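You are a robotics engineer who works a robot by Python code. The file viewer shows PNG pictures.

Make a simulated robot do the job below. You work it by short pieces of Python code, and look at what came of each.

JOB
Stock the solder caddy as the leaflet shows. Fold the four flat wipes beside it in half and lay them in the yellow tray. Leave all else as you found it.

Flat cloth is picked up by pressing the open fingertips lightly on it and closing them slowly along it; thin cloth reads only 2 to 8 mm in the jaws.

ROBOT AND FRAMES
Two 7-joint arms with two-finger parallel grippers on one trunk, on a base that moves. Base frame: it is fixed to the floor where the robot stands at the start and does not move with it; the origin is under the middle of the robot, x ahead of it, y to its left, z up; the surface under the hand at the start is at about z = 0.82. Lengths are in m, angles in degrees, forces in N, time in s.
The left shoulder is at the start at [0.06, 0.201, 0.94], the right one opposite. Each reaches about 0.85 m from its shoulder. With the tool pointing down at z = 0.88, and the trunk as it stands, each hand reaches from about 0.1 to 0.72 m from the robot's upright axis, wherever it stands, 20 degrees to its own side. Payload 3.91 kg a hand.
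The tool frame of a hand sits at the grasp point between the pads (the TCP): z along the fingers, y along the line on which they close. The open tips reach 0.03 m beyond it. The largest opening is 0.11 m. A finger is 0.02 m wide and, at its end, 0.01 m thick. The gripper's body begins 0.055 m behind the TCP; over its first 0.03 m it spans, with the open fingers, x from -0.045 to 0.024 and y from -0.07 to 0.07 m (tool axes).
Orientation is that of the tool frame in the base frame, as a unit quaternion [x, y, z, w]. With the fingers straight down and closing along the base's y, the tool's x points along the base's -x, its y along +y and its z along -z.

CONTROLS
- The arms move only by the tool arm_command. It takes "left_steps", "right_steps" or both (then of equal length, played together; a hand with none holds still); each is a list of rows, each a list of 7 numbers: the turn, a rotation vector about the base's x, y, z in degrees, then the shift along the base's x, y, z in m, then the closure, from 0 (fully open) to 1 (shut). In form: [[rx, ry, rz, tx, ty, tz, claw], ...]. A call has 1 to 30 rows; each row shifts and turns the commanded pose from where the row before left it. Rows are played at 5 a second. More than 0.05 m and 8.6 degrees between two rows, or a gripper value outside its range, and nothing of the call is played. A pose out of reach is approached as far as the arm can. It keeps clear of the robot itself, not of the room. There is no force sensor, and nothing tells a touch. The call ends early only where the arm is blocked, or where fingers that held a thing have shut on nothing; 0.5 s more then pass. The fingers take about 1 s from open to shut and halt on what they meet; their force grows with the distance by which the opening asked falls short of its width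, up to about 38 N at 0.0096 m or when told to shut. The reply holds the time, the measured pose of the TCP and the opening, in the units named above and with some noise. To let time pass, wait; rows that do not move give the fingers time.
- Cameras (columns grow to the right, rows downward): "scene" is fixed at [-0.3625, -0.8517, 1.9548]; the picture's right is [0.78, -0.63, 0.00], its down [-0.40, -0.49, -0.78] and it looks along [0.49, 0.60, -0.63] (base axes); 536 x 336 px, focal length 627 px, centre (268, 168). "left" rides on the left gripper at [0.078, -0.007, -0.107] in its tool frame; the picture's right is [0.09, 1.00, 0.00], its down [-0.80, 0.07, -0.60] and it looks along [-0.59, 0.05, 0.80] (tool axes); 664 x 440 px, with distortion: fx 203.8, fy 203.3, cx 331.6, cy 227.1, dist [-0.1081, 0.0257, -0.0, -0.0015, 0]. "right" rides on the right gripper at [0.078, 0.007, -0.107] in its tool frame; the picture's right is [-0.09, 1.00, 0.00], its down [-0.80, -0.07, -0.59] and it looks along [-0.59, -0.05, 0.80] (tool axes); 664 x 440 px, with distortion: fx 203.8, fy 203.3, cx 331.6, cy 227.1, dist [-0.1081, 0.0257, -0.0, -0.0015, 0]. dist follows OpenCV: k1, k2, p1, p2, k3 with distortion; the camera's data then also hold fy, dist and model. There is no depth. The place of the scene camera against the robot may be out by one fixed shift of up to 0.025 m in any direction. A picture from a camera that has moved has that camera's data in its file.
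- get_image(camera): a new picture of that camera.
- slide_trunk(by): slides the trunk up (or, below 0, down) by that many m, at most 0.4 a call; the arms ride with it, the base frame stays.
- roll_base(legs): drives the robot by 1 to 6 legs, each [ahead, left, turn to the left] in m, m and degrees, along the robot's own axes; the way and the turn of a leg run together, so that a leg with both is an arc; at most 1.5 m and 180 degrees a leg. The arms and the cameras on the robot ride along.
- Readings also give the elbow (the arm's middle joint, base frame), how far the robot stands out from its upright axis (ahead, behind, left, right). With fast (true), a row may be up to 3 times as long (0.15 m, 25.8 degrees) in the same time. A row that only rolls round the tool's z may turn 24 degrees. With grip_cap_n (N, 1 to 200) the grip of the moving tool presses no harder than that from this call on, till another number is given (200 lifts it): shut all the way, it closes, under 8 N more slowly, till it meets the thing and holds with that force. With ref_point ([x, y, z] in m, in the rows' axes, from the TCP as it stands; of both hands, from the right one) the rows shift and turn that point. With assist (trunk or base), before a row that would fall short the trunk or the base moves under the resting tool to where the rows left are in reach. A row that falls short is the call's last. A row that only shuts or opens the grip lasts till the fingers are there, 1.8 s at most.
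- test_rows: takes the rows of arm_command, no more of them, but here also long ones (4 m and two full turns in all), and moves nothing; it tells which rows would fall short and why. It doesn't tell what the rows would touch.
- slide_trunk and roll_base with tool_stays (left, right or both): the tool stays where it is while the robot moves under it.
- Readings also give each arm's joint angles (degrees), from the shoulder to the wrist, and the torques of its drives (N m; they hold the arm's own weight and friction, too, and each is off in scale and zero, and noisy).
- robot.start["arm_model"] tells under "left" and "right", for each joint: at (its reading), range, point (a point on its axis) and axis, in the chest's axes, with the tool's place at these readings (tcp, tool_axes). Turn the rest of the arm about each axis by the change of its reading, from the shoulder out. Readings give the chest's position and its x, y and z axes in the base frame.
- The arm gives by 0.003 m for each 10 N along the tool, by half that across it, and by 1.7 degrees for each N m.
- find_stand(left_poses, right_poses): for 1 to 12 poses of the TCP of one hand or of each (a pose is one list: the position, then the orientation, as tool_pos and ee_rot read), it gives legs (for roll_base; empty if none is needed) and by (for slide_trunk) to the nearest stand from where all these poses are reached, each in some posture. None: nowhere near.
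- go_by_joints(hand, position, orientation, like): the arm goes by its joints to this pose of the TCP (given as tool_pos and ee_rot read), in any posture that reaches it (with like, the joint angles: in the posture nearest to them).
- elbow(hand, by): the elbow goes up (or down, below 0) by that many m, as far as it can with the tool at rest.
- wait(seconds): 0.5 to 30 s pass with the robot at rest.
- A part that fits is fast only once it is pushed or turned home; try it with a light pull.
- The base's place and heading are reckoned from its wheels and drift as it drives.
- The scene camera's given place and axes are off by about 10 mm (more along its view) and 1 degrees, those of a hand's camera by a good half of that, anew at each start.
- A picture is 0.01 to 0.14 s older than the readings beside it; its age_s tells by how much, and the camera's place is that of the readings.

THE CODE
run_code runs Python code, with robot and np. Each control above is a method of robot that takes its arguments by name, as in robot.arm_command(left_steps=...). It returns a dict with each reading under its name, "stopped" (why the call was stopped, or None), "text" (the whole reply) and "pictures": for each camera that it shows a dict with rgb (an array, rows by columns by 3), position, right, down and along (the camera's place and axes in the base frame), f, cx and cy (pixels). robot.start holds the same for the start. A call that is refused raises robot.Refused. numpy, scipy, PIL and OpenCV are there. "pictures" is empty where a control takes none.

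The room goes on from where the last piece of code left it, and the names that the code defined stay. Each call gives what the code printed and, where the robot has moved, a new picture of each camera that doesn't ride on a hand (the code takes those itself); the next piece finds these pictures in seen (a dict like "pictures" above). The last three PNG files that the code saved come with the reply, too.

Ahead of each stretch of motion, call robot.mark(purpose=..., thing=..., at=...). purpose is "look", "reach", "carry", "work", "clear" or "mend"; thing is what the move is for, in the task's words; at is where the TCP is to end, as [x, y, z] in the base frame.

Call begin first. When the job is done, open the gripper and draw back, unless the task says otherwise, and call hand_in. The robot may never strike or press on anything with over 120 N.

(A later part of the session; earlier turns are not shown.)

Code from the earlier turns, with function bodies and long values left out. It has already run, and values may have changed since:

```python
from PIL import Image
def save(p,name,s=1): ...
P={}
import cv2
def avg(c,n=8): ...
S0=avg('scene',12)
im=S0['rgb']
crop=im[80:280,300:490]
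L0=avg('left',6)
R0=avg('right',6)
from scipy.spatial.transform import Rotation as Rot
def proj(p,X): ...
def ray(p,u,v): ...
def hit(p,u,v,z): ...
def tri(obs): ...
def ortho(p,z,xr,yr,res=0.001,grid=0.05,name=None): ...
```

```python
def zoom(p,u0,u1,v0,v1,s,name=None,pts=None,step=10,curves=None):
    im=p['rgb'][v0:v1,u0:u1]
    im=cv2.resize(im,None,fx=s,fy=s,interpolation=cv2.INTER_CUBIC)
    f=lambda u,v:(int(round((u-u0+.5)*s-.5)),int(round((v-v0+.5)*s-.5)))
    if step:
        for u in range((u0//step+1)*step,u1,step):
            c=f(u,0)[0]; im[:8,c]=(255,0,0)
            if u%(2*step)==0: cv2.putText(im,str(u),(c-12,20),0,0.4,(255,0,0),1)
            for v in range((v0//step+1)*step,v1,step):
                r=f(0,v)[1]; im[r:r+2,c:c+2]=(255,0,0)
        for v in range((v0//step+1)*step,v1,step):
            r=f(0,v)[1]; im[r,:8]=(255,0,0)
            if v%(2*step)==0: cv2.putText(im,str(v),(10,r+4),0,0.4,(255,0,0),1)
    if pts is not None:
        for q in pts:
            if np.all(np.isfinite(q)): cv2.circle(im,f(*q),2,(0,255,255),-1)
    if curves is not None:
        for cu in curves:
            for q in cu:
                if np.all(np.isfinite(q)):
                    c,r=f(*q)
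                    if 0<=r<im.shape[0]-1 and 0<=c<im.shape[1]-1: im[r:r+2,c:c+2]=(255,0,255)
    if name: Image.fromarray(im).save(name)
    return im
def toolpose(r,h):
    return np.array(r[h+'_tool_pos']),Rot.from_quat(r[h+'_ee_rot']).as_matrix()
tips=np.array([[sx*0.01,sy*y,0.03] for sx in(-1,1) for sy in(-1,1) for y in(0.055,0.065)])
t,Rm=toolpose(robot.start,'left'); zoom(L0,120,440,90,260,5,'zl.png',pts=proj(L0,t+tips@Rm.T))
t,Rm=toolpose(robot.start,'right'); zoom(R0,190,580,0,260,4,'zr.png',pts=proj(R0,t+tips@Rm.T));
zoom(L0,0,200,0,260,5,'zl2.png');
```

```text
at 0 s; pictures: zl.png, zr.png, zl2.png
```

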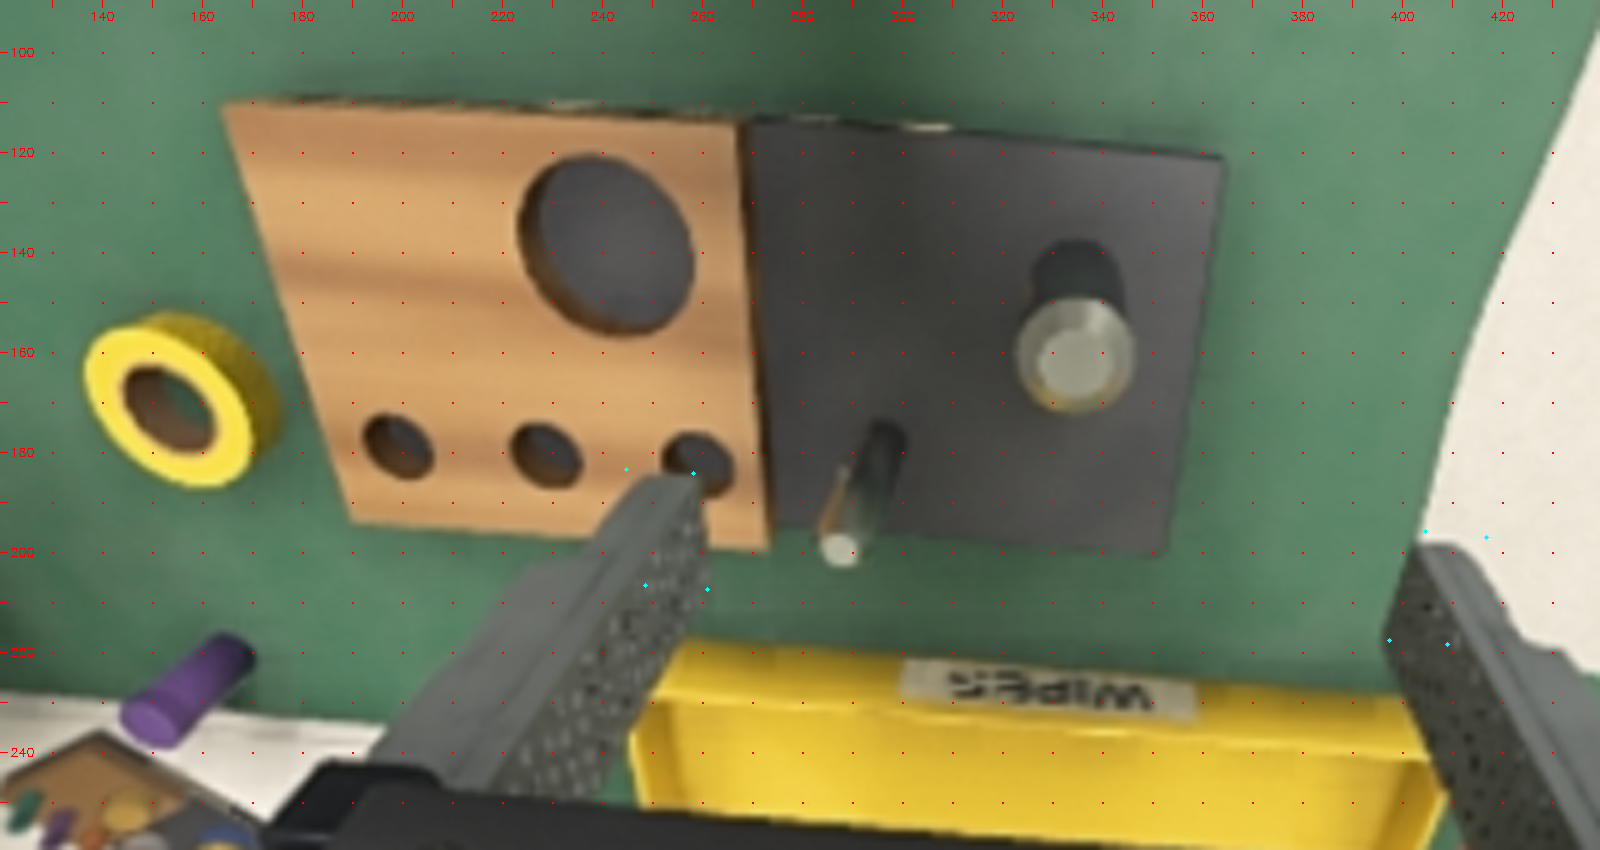

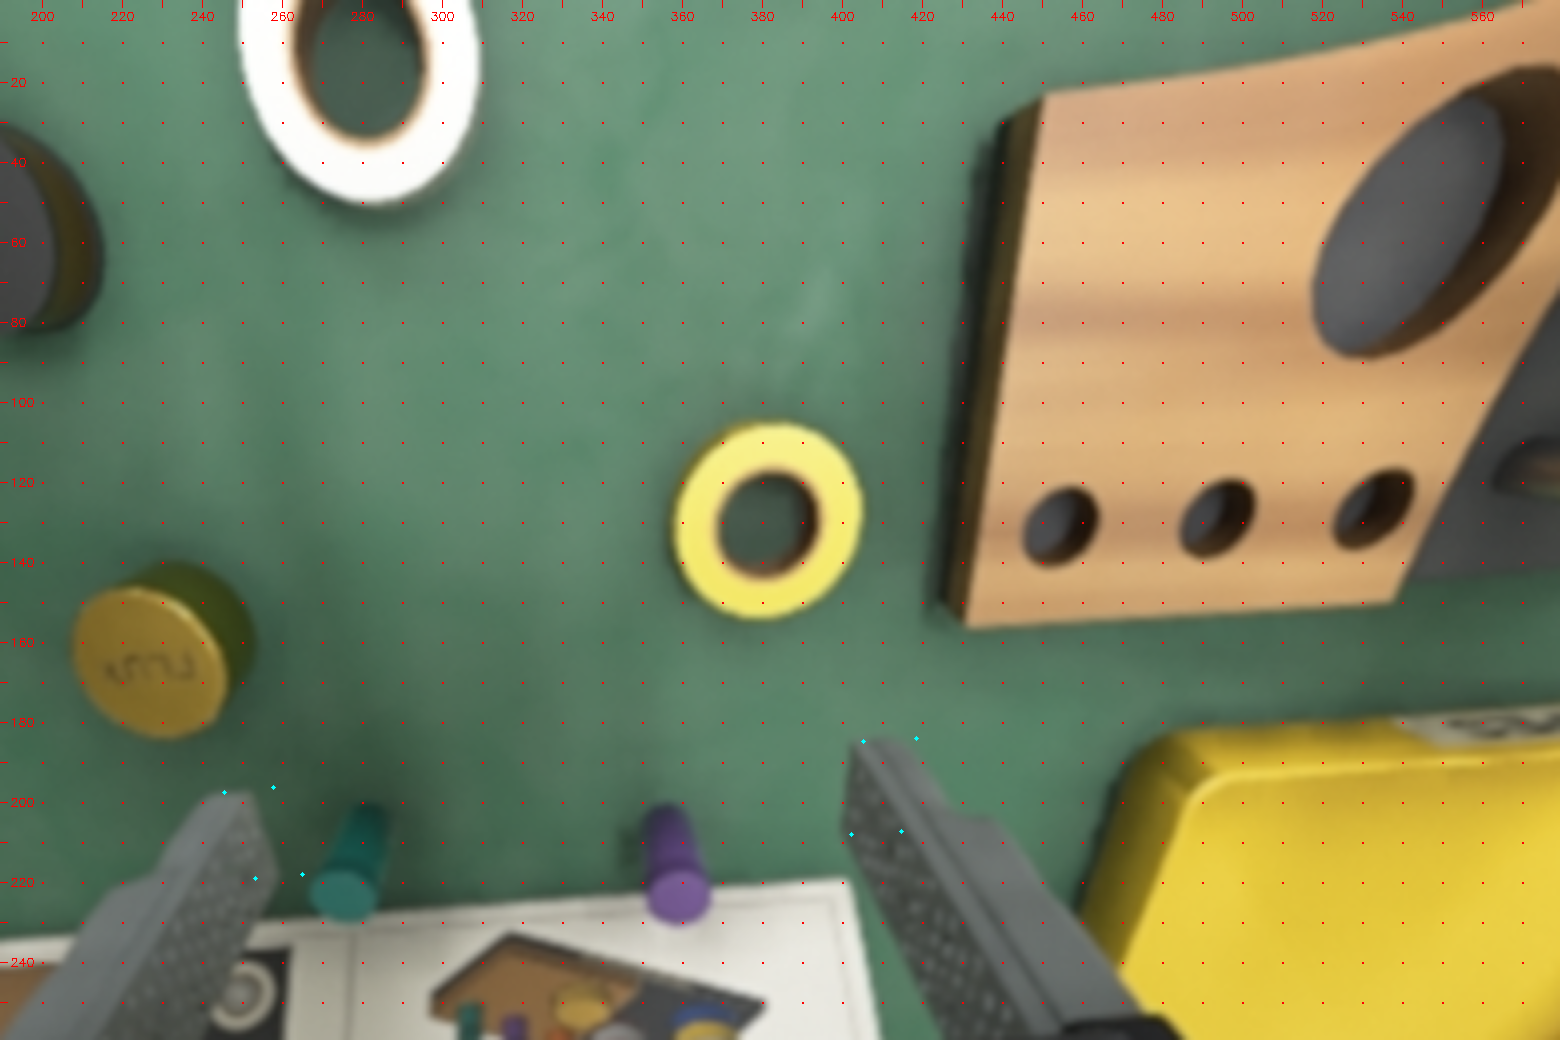

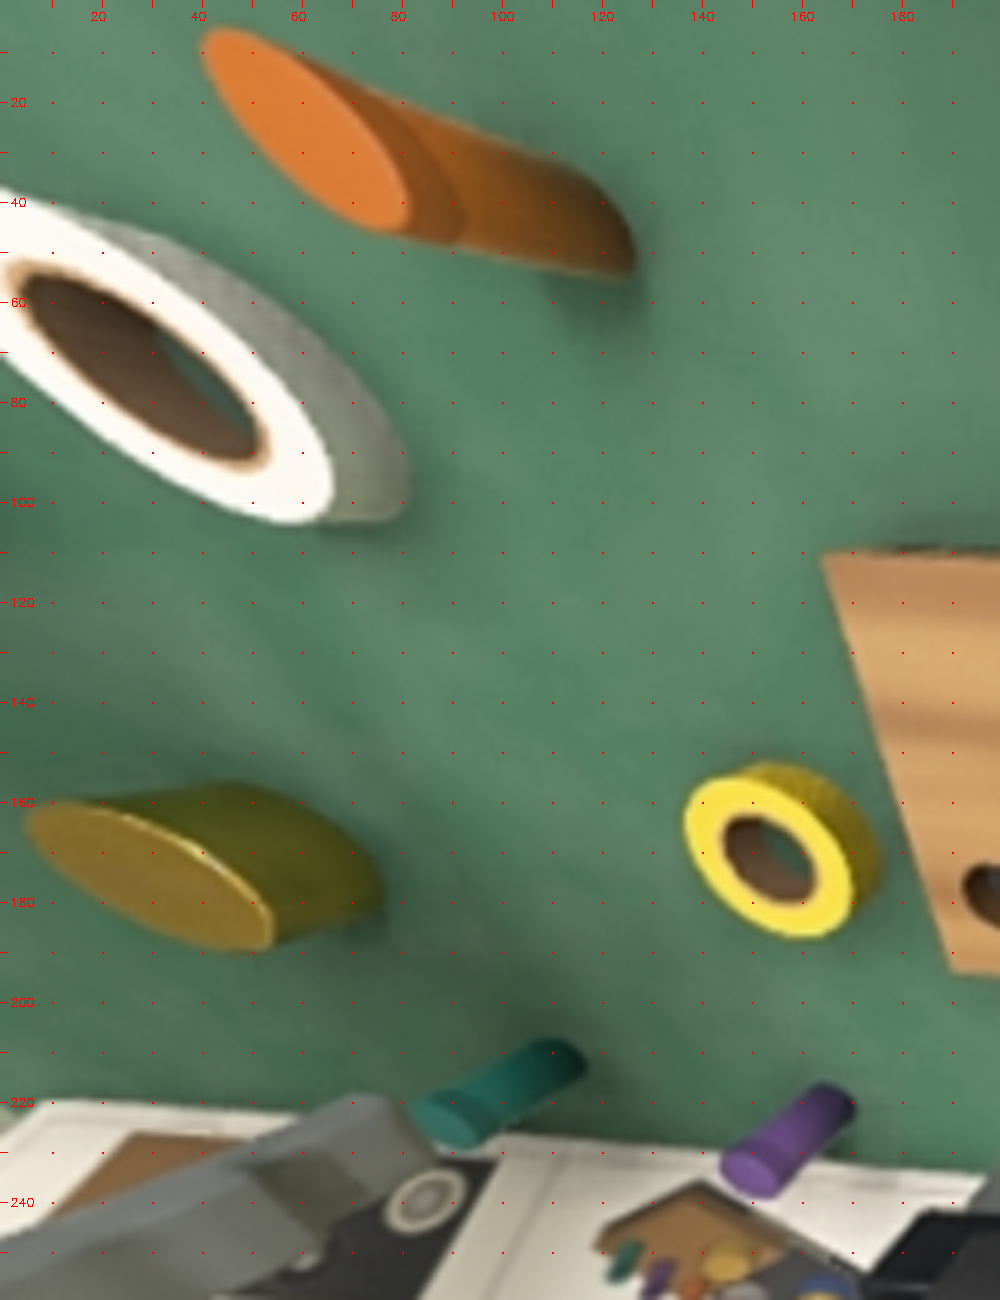

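```python
feat={'woodNR':[(L0,163.7,110.3),(R0,450.5,22.5)],
'woodFR':[(L0,189.7,193.8),(R0,430.5,156.3)],
'woodFL':[(L0,273.3,199.5),(R0,537.5,149.7)],
'h3':[(L0,199.2,178.8),(R0,454.4,131)],
'h2':[(L0,228.8,180.6),(R0,493.6,128.8)],
'h1':[(L0,259.2,182.5),(R0,532.6,126.4)],
'yellow':[(L0,153.5,171.4),(R0,381.2,130.3)],
'purple':[(L0,149.5,234),(R0,358.8,223.6)],
'teal':[(L0,88.5,224.5),(R0,275.2,223.2)],
'flux':[(L0,31,175),(R0,227.3,165.5)],
'leafBL':[(L0,7,220),(R0,172,237)]}
for k,o in feat.items():
    X,e=tri(o);print(k,X.round(4),e)
for z in (0.885,0.895):
    print('orange top',hit(L0,62,27,z).round(4))
print('orange base',hit(L0,114,44,0.82).round(4))
print('thick base',hit(L0,334.5,146,0.832).round(4),[hit(L0,334.5,162,z).round(4) for z in(0.9,0.91,0.92)])
print('thin base',hit(L0,296,178,0.832).round(4),[hit(L0,287.5,199.5,z).round(4) for z in(0.9,0.91,0.92)])
qd=[0,1,0,0]
print(robot.find_stand(right_poses=[[0.37,0.41,0.95]+qd,[0.42,0.35,0.97]+qd,[0.37,-0.24,0.85]+qd,[0.52,0.08,0.87]+qd,[0.26,0.12,0.87]+qd,[0.37,0.41,0.86]+qd]))
zoom(S0,150,400,120,336,6,'zs.png');
```

```text
woodNR [0.326  0.1739 0.8389] [array([-1.9, -3.3]), array([-0.1,  5.5])]
woodFR [0.4581 0.1743 0.8391] [array([-0.1, -0.6]), array([0.1, 0.8])]
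woodFL [0.4548 0.3209 0.8448] [array([-0.1, -1. ]), array([0.1, 1.2])]
h3 [0.4279 0.2    0.8398] [array([-0.3, -1.2]), array([0.2, 1.6])]
h2 [0.4269 0.2505 0.8417] [array([-0.3, -1.4]), array([0.1, 1.8])]
h1 [0.4257 0.3004 0.8439] [array([-0.2, -1.4]), array([0.1, 1.9])]
yellow [0.4255 0.1103 0.8251] [array([-0.5, -1.3]), array([0.3, 1.7])]
purple [0.5436 0.0753 0.8575] [array([0. , 0.6]), array([-0.2, -0.7])]
teal [ 0.536  -0.0502  0.8517] [array([0.1, 0.5]), array([-0.2, -0.6])]
flux [ 0.448  -0.1017  0.8316] [array([-0.1, -0.2]), array([0.1, 0.2])]
leafBL [ 0.5877 -0.3008  0.7951] [array([0.5, 0.9]), array([-0.3, -0.9])]
orange top [0.2635 0.1466 0.885 ]
orange top [0.2645 0.1567 0.895 ]
orange base [0.2625 0.128  0.82  ]
thick base [0.3661 0.4136 0.832 ] [array([0.3676, 0.413 , 0.9   ]), array([0.3643, 0.4126, 0.91  ]), array([0.361 , 0.4122, 0.92  ])]
thin base [0.4214 0.3569 0.832 ] [array([0.4235, 0.3555, 0.9   ]), array([0.4178, 0.3574, 0.91  ]), array([0.4122, 0.3594, 0.92  ])]
{'stopped': None, 'text': 'legs: [[0.0, 0.225, 0.0]]\nby: 0.1', 'legs': [[0.0, 0.225, 0.0]], 'by': 0.1, 'pictures': {}}
at 0 s; pictures: scene, zs.png
```

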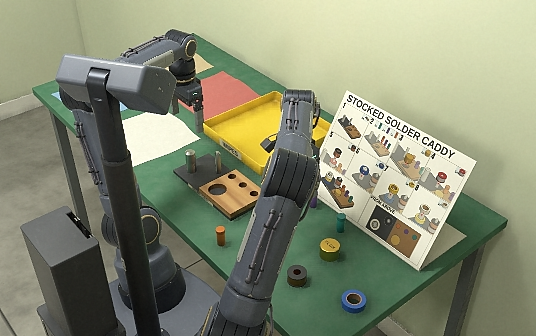

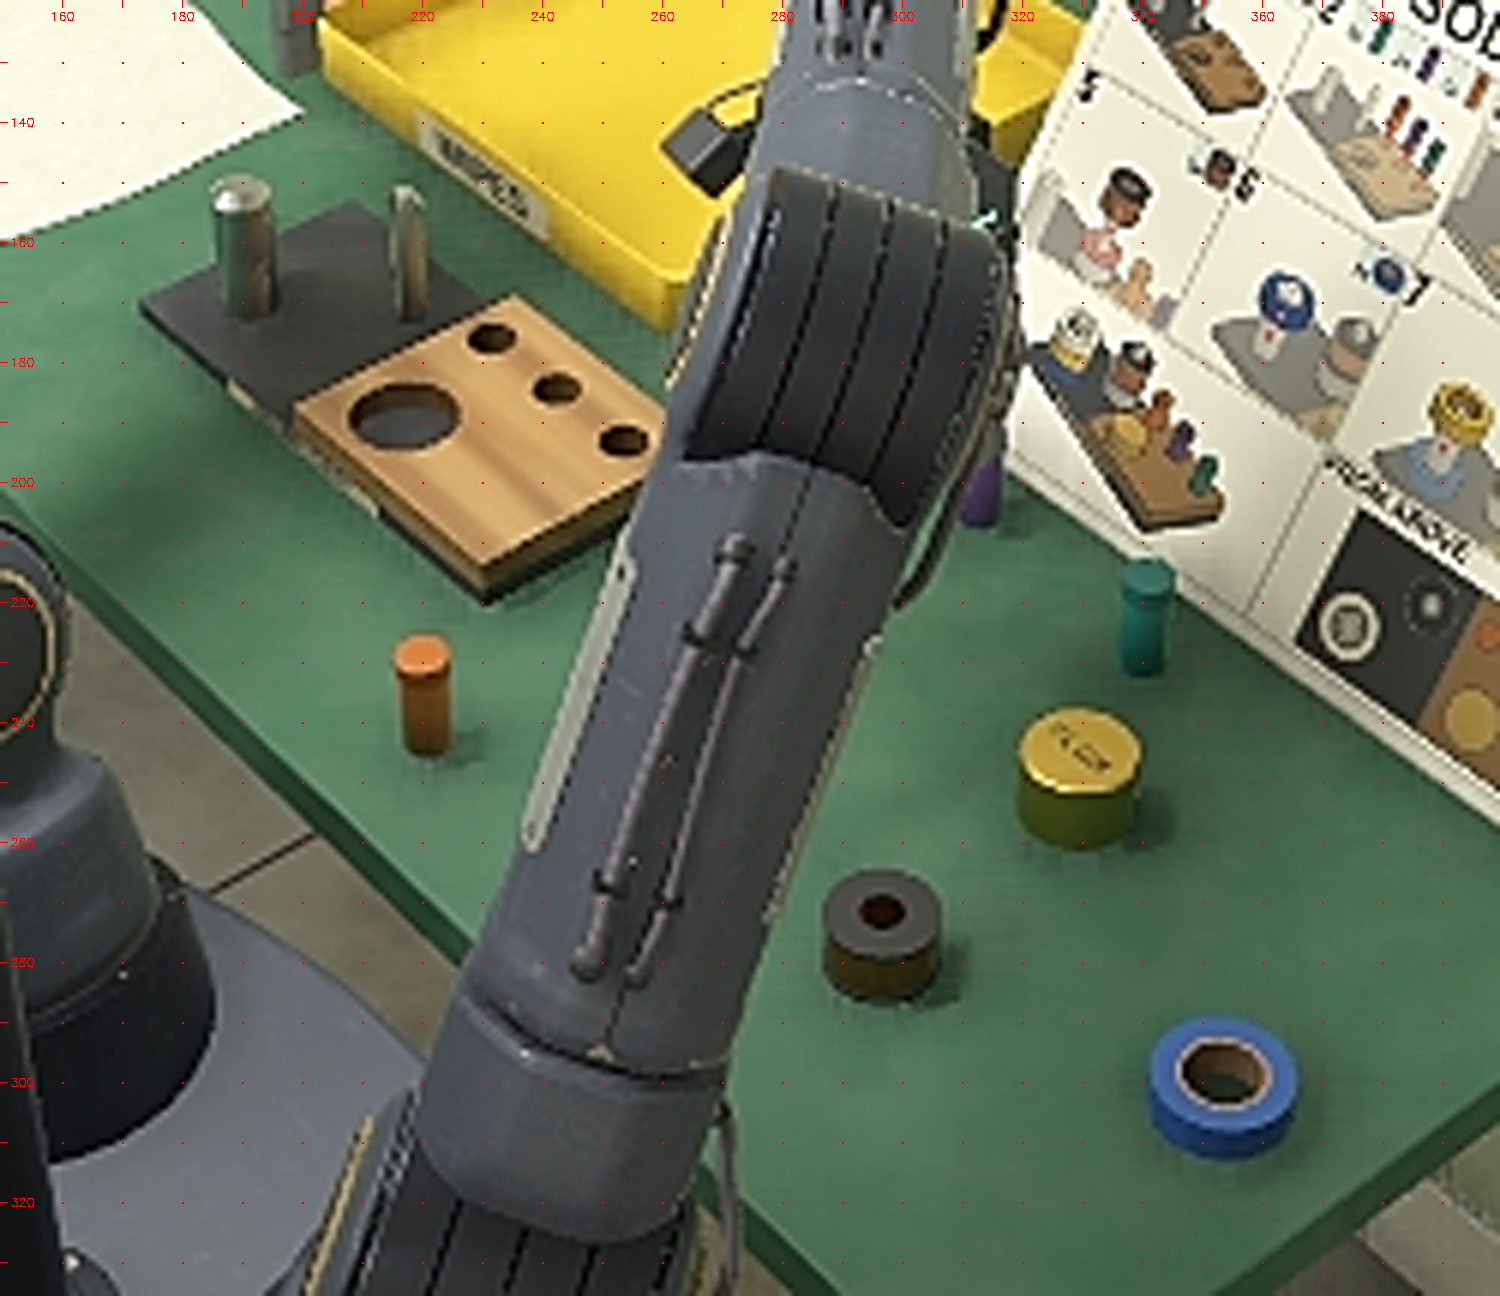

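```python
rs=[robot.get_image(camera='right') for i in range(6)]
print(rs[0]['text'])
print([ {k:v for k,v in r.items() if k.startswith('right_tool') or k.startswith('right_ee')} for r in rs])
print([r['pictures']['right']['position'] for r in rs])
print([r['pictures']['right']['along'] for r in rs])
br=hit(S0,1258/3,808/3,0.82); d=ray(S0,1428/3,487/3); tr=S0['position']+d*(br[1]-S0['position'][1])/d[1]; print(br,tr)
def Ryaw(a):  # fingers down, turned a degrees about base z
    return Rot.from_euler('z',a,degrees=True)*Rot.from_quat([0,1,0,0])
def test(hand,p0,R0_,poses,shift=(0,0,0)):
    rows=[];p=np.array(p0);R=R0_
    for q,Rq in poses:
        q=np.array(q)-shift
        rows.append(list((Rq*R.inv()).as_rotvec(degrees=True))+list(q-p)+[0]);p=q;R=Rq
    return robot.test_rows(**{hand+'_steps':rows})['text']
poses=[([0.52,-0.04,0.87],Ryaw(0)),([0.43,0.2,0.97],Ryaw(0)),([0.26,0.12,0.87],Ryaw(0)),([0.43,0.3,0.97],Ryaw(0)),([0.44,-0.08,0.86],Ryaw(0)),([0.42,0.357,0.98],Ryaw(0)),([0.42,0.357,0.86],Ryaw(0)),([0.37,-0.24,0.95],Ryaw(0)),([0.37,-0.24,0.85],Ryaw(0)),([0.366,0.413,0.98],Ryaw(0)),([0.366,0.413,0.86],Ryaw(0)),([0.22,-0.05,0.96],Ryaw(0)),([0.22,-0.05,0.86],Ryaw(0))]
for sh in [(0,0.15,0),(0,0.225,0),(0,0.225,0.1),(0,0.28,0),(0,0.28,0.1)]:
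    print(sh,test('right',robot.start['right_tool_pos'],Ryaw(0),poses,np.array(sh)))
```

```text
taken
[{}, {}, {}, {}, {}, {}]
[array([0.3674, 0.0514, 1.1022]), array([0.3674, 0.0514, 1.1022]), array([0.3674, 0.0514, 1.1022]), array([0.3674, 0.0514, 1.1022]), array([0.3674, 0.0514, 1.1022]), array([0.3674, 0.0514, 1.1022])]
[array([ 0.5926, -0.0545, -0.8037]), array([ 0.5926, -0.0545, -0.8037]), array([ 0.5926, -0.0545, -0.8037]), array([ 0.5926, -0.0545, -0.8037]), array([ 0.5926, -0.0545, -0.8037]), array([ 0.5926, -0.0545, -0.8037])]
[ 0.56335123 -0.28832378  0.82      ] [ 0.69667807 -0.28832378  1.08135404]
Traceback (most recent call last):
  File "code6", line 18, in <module>
    print(sh,test('right',robot.start['right_tool_pos'],Ryaw(0),poses,np.array(sh)))
             ~~~~^^^^^^^^^^^^^^^^^^^^^^^^^^^^^^^^^^^^^^^^^^^^^^^^^^^^^^^^^^^^^^^^^^
  File "code6", line 15, in test
    return robot.test_rows(**{hand+'_steps':rows})['text']
           ~~~~~~~~~~~~~~~^^^^^^^^^^^^^^^^^^^^^^^^
Refused: row 13 goes too far
at 0 s; pictures: scene
```

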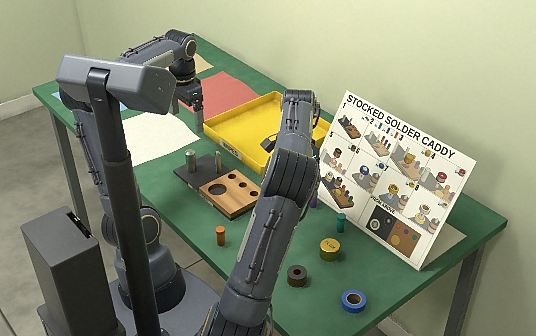

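```python
poses=[([0.52,-0.04,0.87],Ryaw(0)),([0.26,0.12,0.87],Ryaw(0)),([0.43,0.3,0.97],Ryaw(0)),([0.42,0.357,0.98],Ryaw(0)),([0.42,0.357,0.86],Ryaw(0)),([0.366,0.413,0.98],Ryaw(0)),([0.366,0.413,0.86],Ryaw(0)),([0.37,-0.24,0.95],Ryaw(0)),([0.37,-0.24,0.85],Ryaw(0)),([0.22,-0.05,0.96],Ryaw(0)),([0.22,-0.05,0.86],Ryaw(0))]
for sh in [(0,0.15,0),(0,0.225,0),(0,0.225,0.1),(0,0.28,0),(0,0.28,0.1)]:
    print(sh,test('right',robot.start['right_tool_pos'],Ryaw(0),poses,np.array(sh)))
# camera in tool frame from the given data
for h,p in(('left',L0),('right',R0)):
    t,Rm=toolpose(robot.start,h)
    print(h,Rm.T@(p['position']-t),Rm.T@np.array([p['right'],p['down'],p['along']]).T)
```

```text
(0, 0.15, 0) every row is in reach
(0, 0.225, 0) every row is in reach
(0, 0.225, 0.1) every row is in reach
(0, 0.28, 0) every row is in reach
(0, 0.28, 0.1) every row is in reach
left [ 0.07661403 -0.00671403 -0.10693377] [[ 8.69986184e-02 -8.00511257e-01 -5.93008513e-01]
 [ 9.96201382e-01  6.98112570e-02  5.19085134e-02]
 [-2.18402763e-04 -5.95243023e-01  8.03613383e-01]]
right [ 0.07651405  0.00694699 -0.1058    ] [[-0.08730782 -0.80074    -0.59270781]
 [ 0.99617661 -0.06919866 -0.05331469]
 [ 0.0016     -0.5951      0.8037    ]]
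at 0 s; pictures: scene
```

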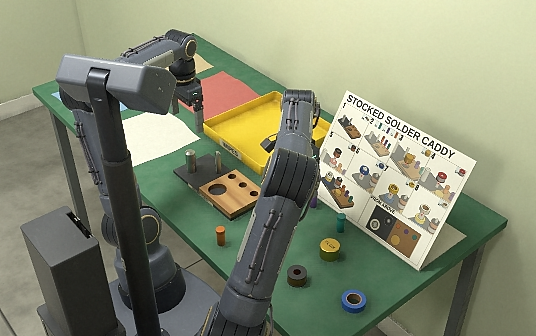

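```python
robot.mark(purpose="reach",thing="purple tube (stand in front of the caddy)",at=[0.444,0.044,0.996])
r=robot.roll_base(legs=[[0,0.225,0]],tool_stays="right")
print(r['text'])
LAST=r
R1=avg('right',5);L1=avg('left',5);S1=avg('scene',8)
print(R1['position'],R1['along'],L1['position'])
save(R1,'right.png',2);save(L1,'left.png',2);save(S1,'scene.png',3)
```

```text
time: 5.2
left_tool_pos: [0.3637, 0.6387, 1.0321]
left_ee_rot: [0.0, 1.0, -0.001, -0.001]
left_opening: 0.1099
left_joint angles: [13.8, 1.0, -3.1, 86.7, -19.1, 86.6, -16.8]
left_joint torques: [-2.01, -8.02, 1.44, -6.9, -0.07, 0.05, 0.02]
left_elbow: [0.064, 0.548, 1.257]
right_tool_pos: [0.4431, 0.0488, 0.996]
right_ee_rot: [0.0, 1.0, -0.001, 0.0]
right_opening: 0.1099
right_joint angles: [-17.5, 16.7, -2.1, 89.1, -19.0, 80.3, 19.7]
right_joint torques: [-3.4, -11.92, 0.93, -5.27, 0.01, 0.03, 0.0]
right_elbow: [0.152, -0.055, 1.254]
trunk travel left (down, up): [-0.384, 0.206]
robot x, y, heading: [-0.0021, 0.2294, -0.1]
stands out: [0.49, 0.29, 0.48, 0.35]
chest position: [0.0004, 0.23, 0.9398]
chest axes: [[1.0, 0.0011, -0.0014], [-0.0011, 1.0, -0.0003], [0.0014, 0.0003, 1.0]]
[0.3667 0.0559 1.1019] [ 0.5914 -0.0541 -0.8046] [0.2875 0.6322 1.1392]
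at 5 s; pictures: scene, right.png, left.png, scene.png
```

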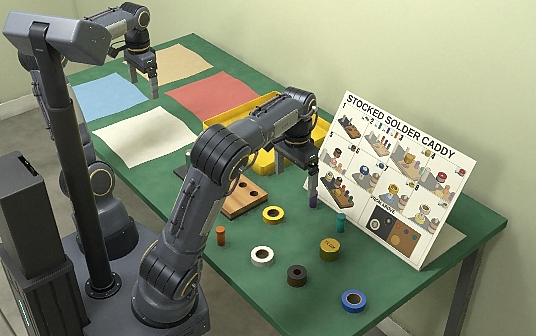

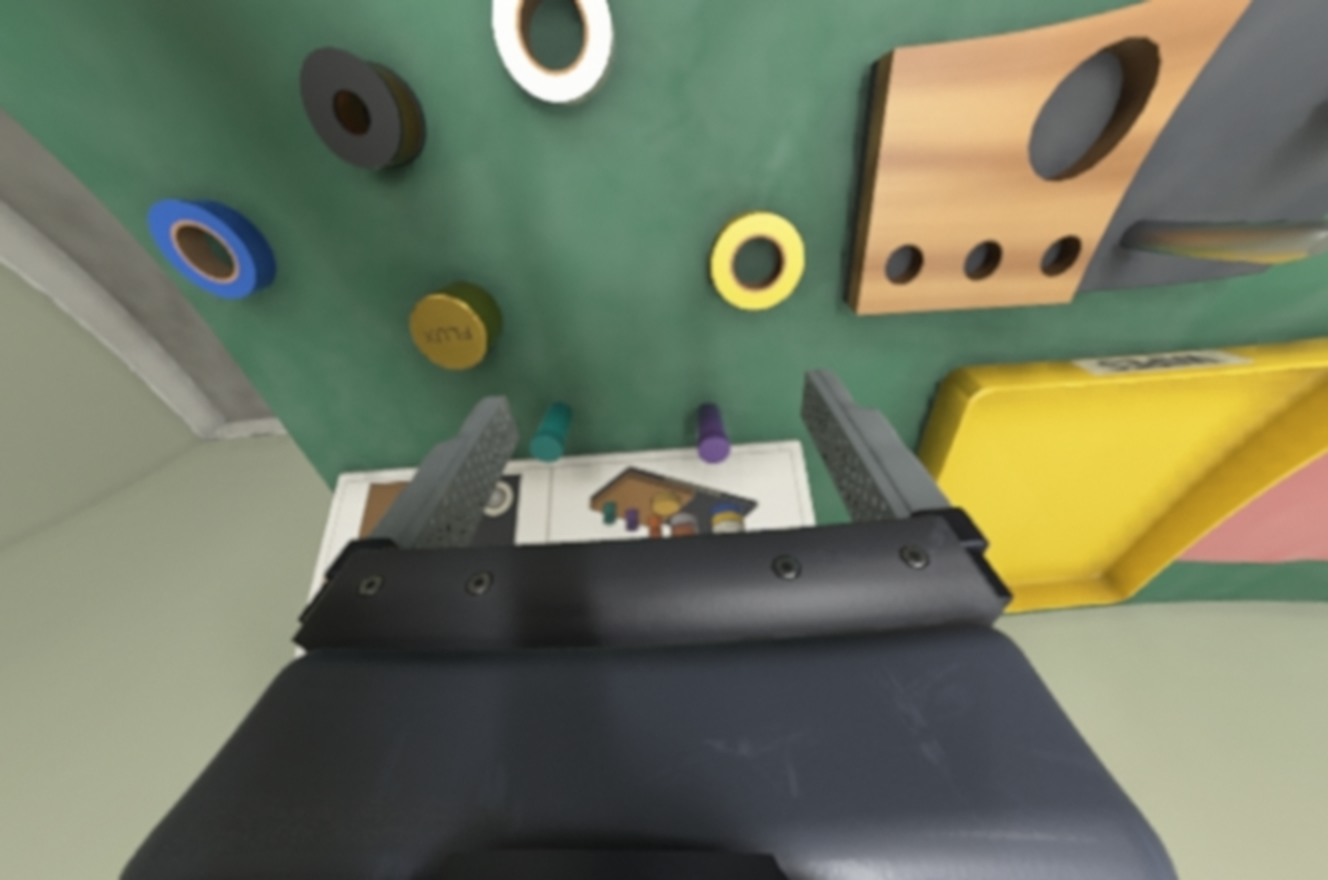

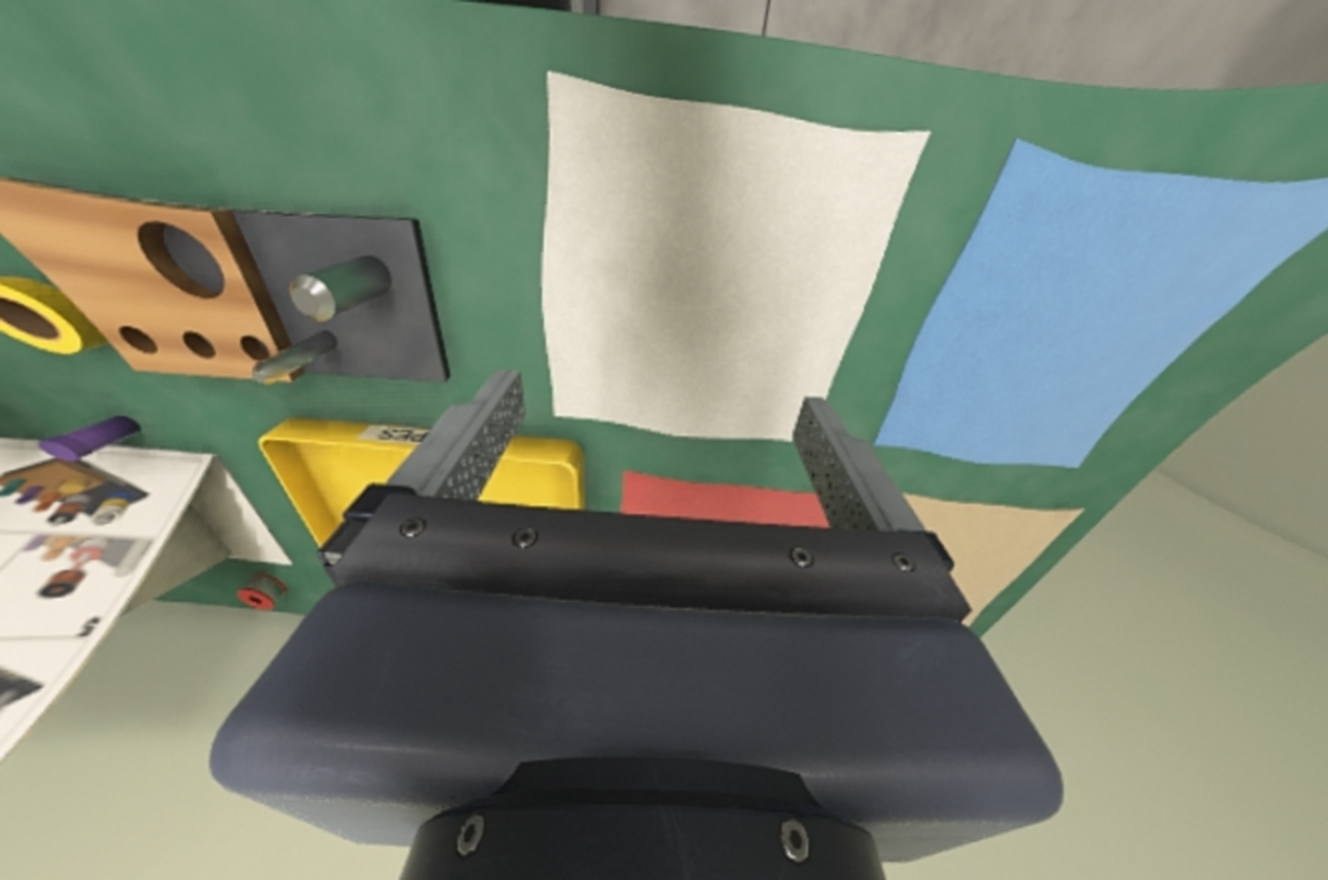

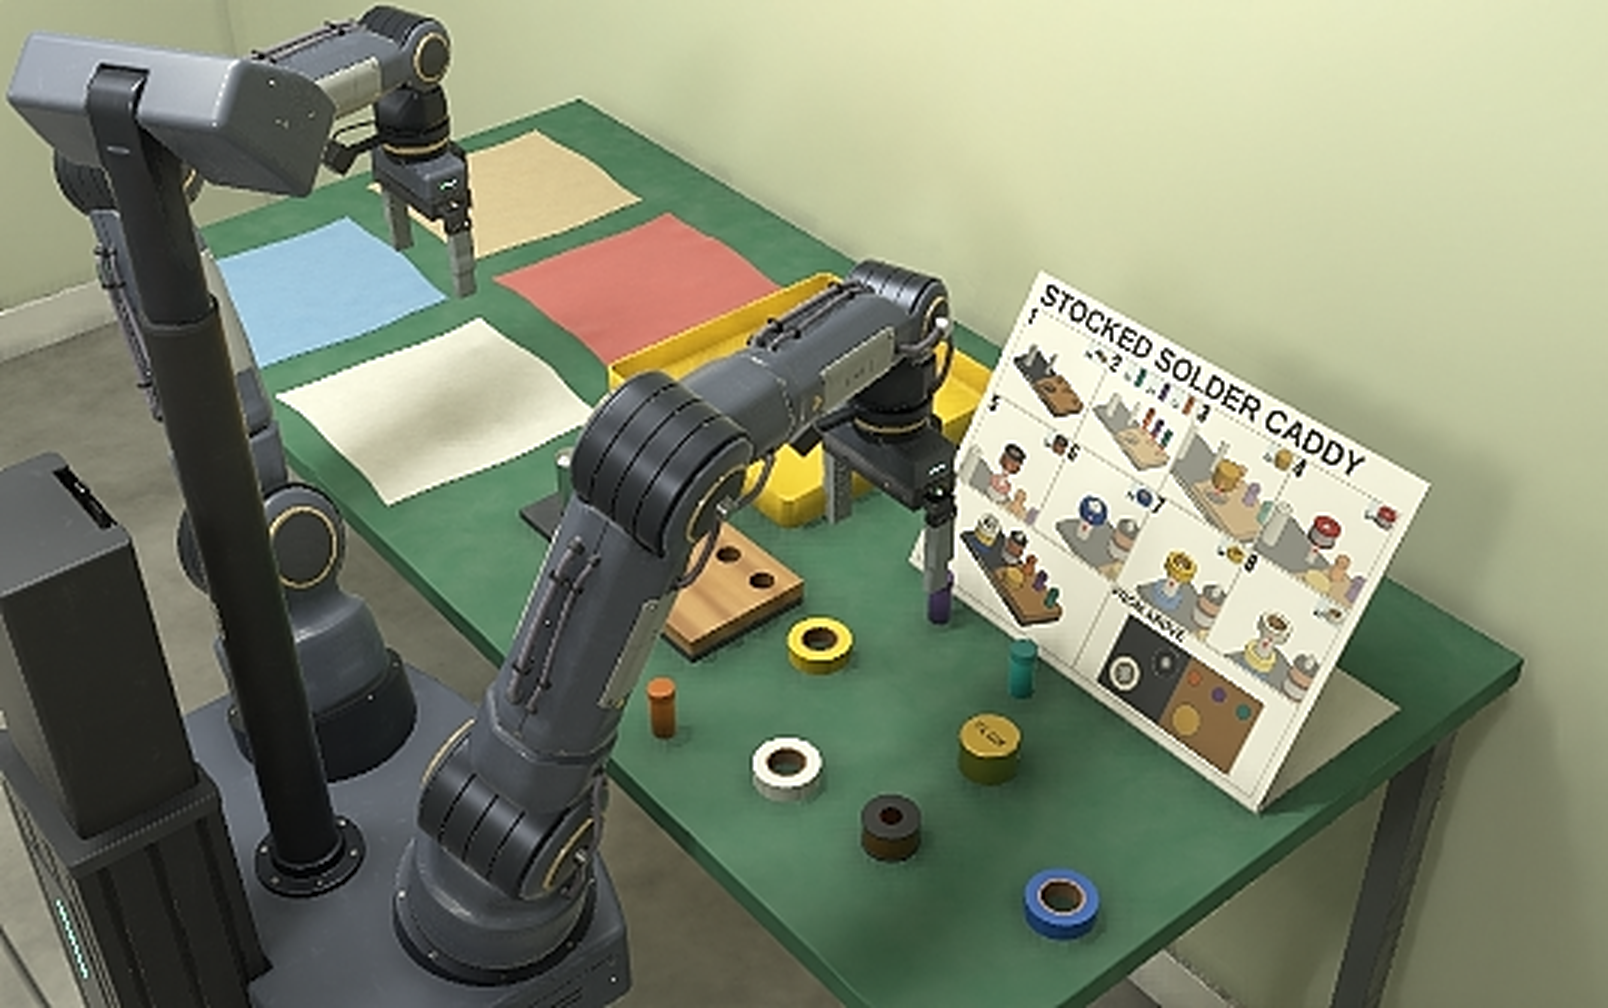

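```python
zoom(L1,0,200,190,400,6,'zl.png')
zoom(L1,0,240,70,200,6,'zl2.png')
zoom(L1,250,664,20,330,3,'zl3.png')
print(hit(L1,129,299,0.84),hit(L1,133,293,0.81),hit(L1,105,227,0.81),hit(L1,145,282,0.81))
```

```text
[0.8114808 0.1012555 0.84     ] [0.82802471 0.08057871 0.81      ] [0.57380274 0.14904788 0.81      ] [0.76631261 0.14971571 0.81      ]
at 5 s; pictures: zl.png, zl2.png, zl3.png
```

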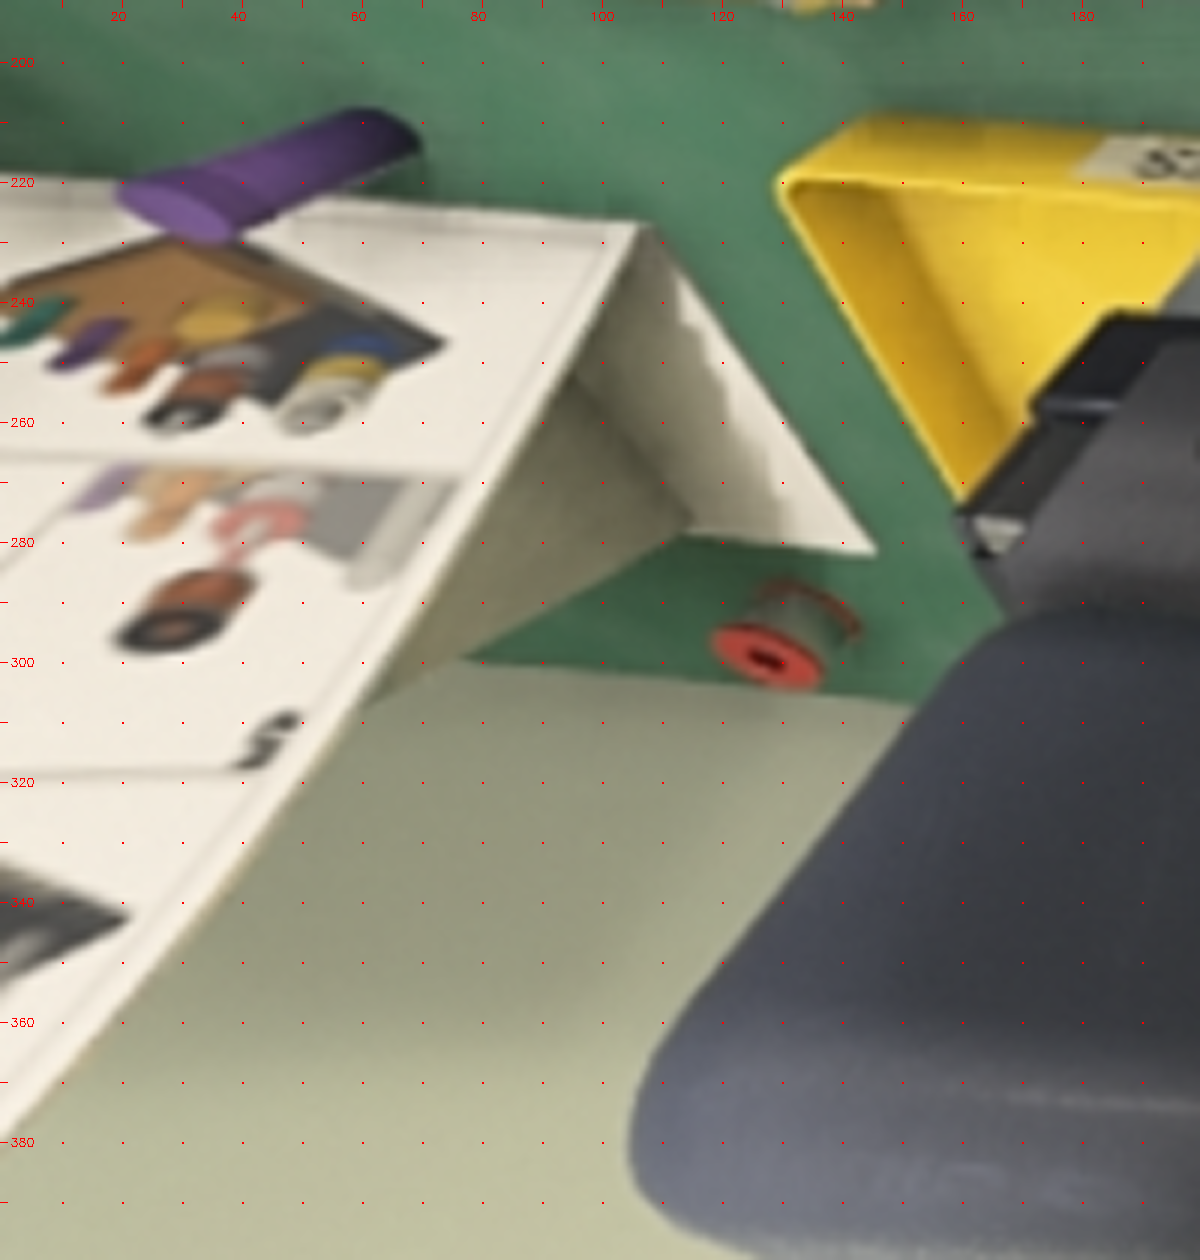

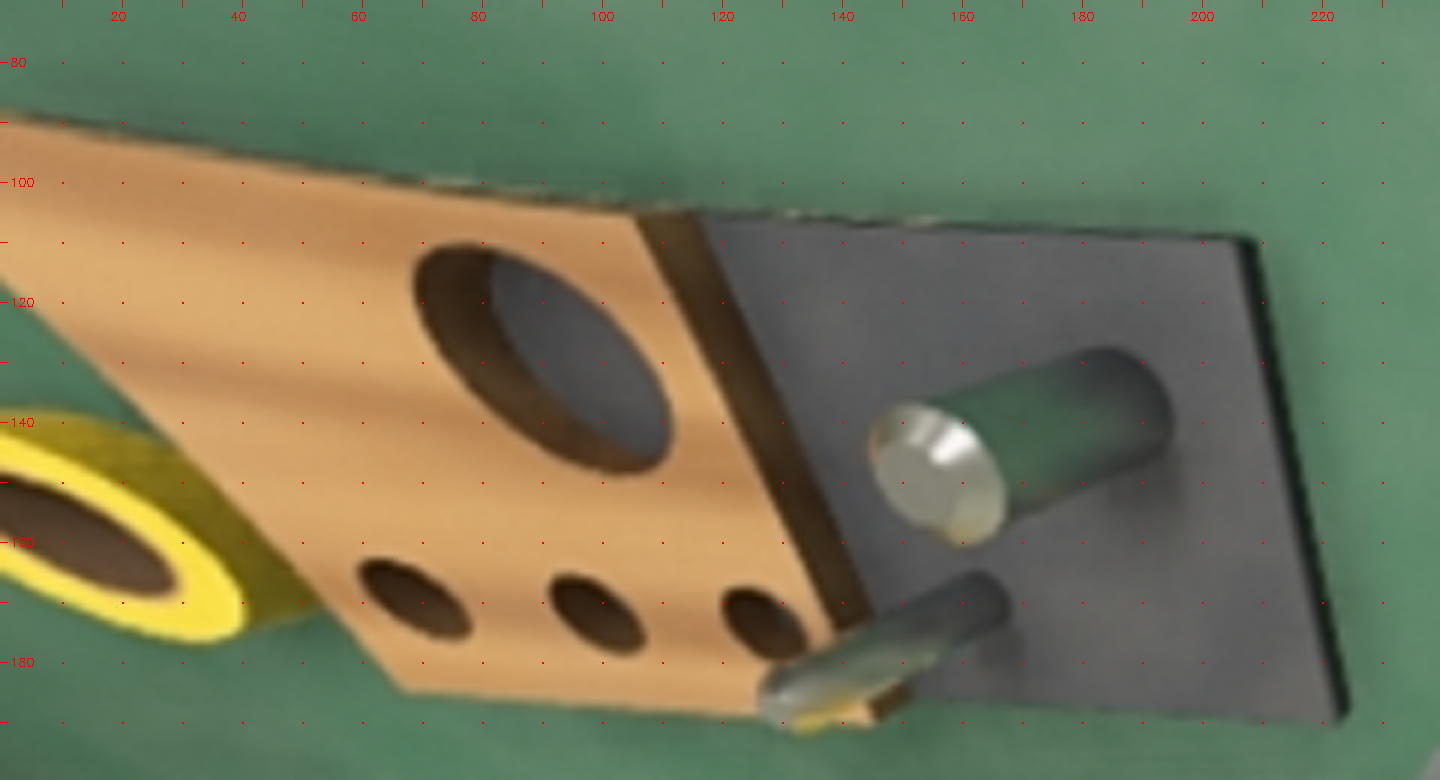

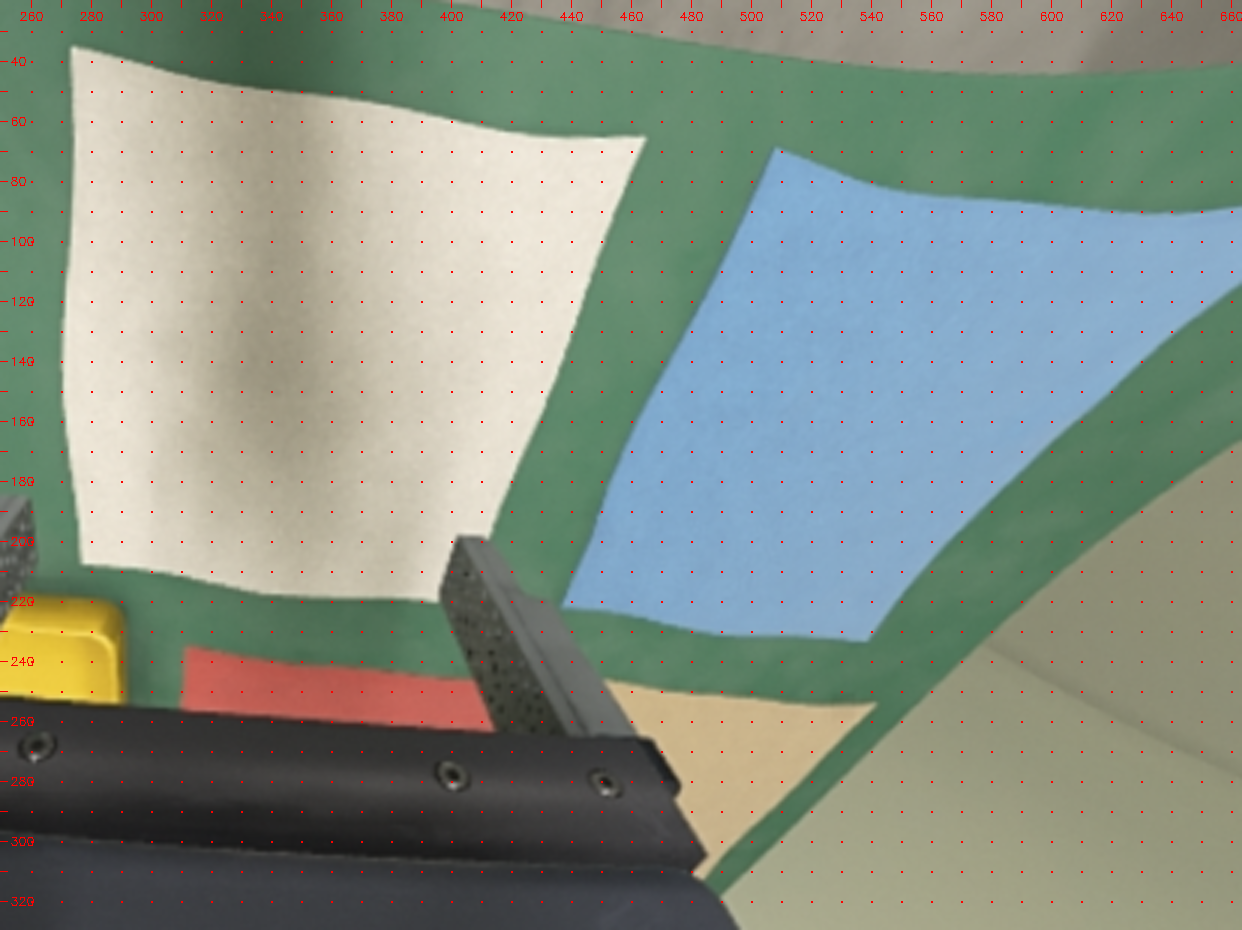

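```python
from scipy.optimize import least_squares
from scipy.sparse import lil_matrix
# nominal mounts (told camera in tool frame)
def nominal(h):
    a=np.radians(36.53); s=-1 if h=='left' else 1
    Rc=np.array([[0,1,0],[-np.cos(a),0,-np.sin(a)],[-np.sin(a),0,np.cos(a)]]).T
    Z=Rot.from_euler('z',5*s,degrees=True).as_matrix()
    return np.array([0.078,0.0068*s,-0.107]),Z@Rc
NOM={h:nominal(h) for h in('left','right')}
def axes(p):
    M=np.array([p['right'],p['down'],p['along']]).T
    U,_,Vt=np.linalg.svd(M);return U@Vt
def tool_of(p,h):
    Rt=axes(p)@NOM[h][1].T; return p['position']-Rt@NOM[h][0],Rt
for h,p in(('left',L0),('right',R0),('left',L1),('right',R1)):
    t,Rt=tool_of(p,h);print(h,t.round(4),(Rot.from_matrix(Rt)*Ryaw(0).inv()).as_rotvec(degrees=True).round(2))
def corrected(p,m,st=None,e=None):
    Rc=axes(p); pos=p['position']+Rc@m[:3]; Rc=Rc@Rot.from_rotvec(m[3:6]).as_matrix()
    if e is not None:
        pos=pos+e[:3]; Rc=Rot.from_rotvec(e[3:6]).as_matrix()@Rc
    if st is not None:
        Z=Rot.from_rotvec([0,0,st[2]]).as_matrix(); c=np.array([0,st[3],0]) if len(st)>3 else np.zeros(3)
        pos=Z@(pos-c)+c+[st[0],st[1],0]; Rc=Z@Rc
    q=dict(p);q['position']=pos;q['right'],q['down'],q['along']=Rc.T
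    return q
def toolcam(h,m):
    p=dict(L0 if h=='left' else R0);p['position']=NOM[h][0];p['right'],p['down'],p['along']=NOM[h][1].T
    return corrected(p,m)
IM={'S':(S0,'scene',None),'L0':(L0,'left',0),'R0':(R0,'right',0),'L1':(L1,'left',1),'R1':(R1,'right',1)}
PT={
'woodNR':{'L0':(163.7,110.3),'R0':(450.5,22.5),'S':(230.3,213.9)},
'woodFR':{'L0':(189.7,193.8),'R0':(430.5,156.3),'L1':(66.6,184.6),'S':(267.3,194)},
'woodFL':{'L0':(273.3,199.5),'R0':(537.5,149.7),'L1':(144.9,190.2),'S':(235.3,168.6)},
'woodNL':{'L0':(266.6,114.4),'L1':(105.2,105.4),'S':(198.6,186.9)},
'h3':{'L0':(199.2,178.8),'R0':(454.4,131),'L1':(68.7,169.4),'S':(253.4,192.9)},
'h2':{'L0':(228.8,180.6),'R0':(493.6,128.8),'L1':(99.1,171.9),'S':(242.4,184.4)},
'h1':{'L0':(259.2,182.5),'R0':(532.6,126.4),'L1':(127.1,173.7),'S':(231.6,175.9)},
'plateNL':{'L0':(364.4,121.6),'L1':(205.6,109.6),'S':(172.8,169.9)},
'plateFL':{'L0':(353,200.6),'L1':(222.9,189.9),'S':(207.9,152.9)},
'thick':{'L0':(334.6,162.2),'L1':(153.7,150.3),'S':(189.8,150.9)},
'thin':{'L0':(287.4,199.6),'L1':(129,188.2),'S':(216.8,151.6)},
'yellow':{'L0':(153.5,171.4),'R0':(381.2,130.5),'S':(273,212.3)},
'purple':{'L0':(149.5,234),'R0':(358.8,223.6),'L1':(28.3,224.9)},
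'teal':{'L0':(88.5,224.5),'R0':(275.2,223.2),'S':(340.8,215.6)},
'flux':{'L0':(31,175),'R0':(227.3,165.5),'S':(329.6,244.6)},
'orange':{'L0':(61.5,26.5),'S':(219.9,228.6)},
'black':{'R0':(178.3,55.2),'S':(296.6,271.6)},
'blue':{'R0':(104.8,124.8),'S':(353.6,298.6)},
'leafBR':{'L0':(7,220),'R0':(171.5,237),'S':(419,269)},
'leafBL':{'R0':(401,219),'L1':(106.7,226.7),'S':(303,187.3)},
'wNR':{'L0':(451.7,57.7),'L1':(273.3,35),'S':(129,167.3)},
'wNL':{'L0':(631.7,81.7),'L1':(465.3,65.3),'S':(91.7,132.7)},
'wFR':{'L1':(276.7,207.3),'S':(200.3,138)},
'wFL':{'L0':(509.2,230.2),'S':(160,105.3)},
'bFR':{'L0':(533.2,230.7),'L1':(436.7,222.3),'S':(148.3,99)},
'bFL':{'L0':(634.7,241.2),'L1':(539.3,233.3),'S':(116,72)},
'rNL':{'L0':(517.2,252.2),'S':(163.7,92.3)},
'tNR':{'L0':(535.2,252.2),'S':(158.7,85.3)},
'tNL':{'L0':(628.7,260.7),'L1':(542.3,254),'S':(122.3,62.3)},
'tFL':{'L0':(544.7,313.7),'S':(179,43.3)}}
def tz(h,name):
    p=L1 if h=='left' else R1
    a=zoom(p,215,285,175,245,10); b=zoom(p,380,450,175,245,10); c=zoom(p,170,480,250,310,4)
    c=np.pad(c,((0,0),(0,1400-c.shape[1]),(0,0)))
    Image.fromarray(np.vstack([np.hstack([a,b]),c])).save(name)
tz('left','fl.png');tz('right','fr.png')
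```

```text
left [0.3662 0.4096 1.0317] [-0.1   0.12 -0.01]
right [0.4453 0.0443 0.9952] [-0.09  0.02 -0.12]
left [0.3652 0.6388 1.0319] [-0.13  0.18  0.06]
right [0.4445 0.0488 0.9948] [-0.12  0.11 -0.06]
at 5 s; pictures: fl.png, fr.png
```

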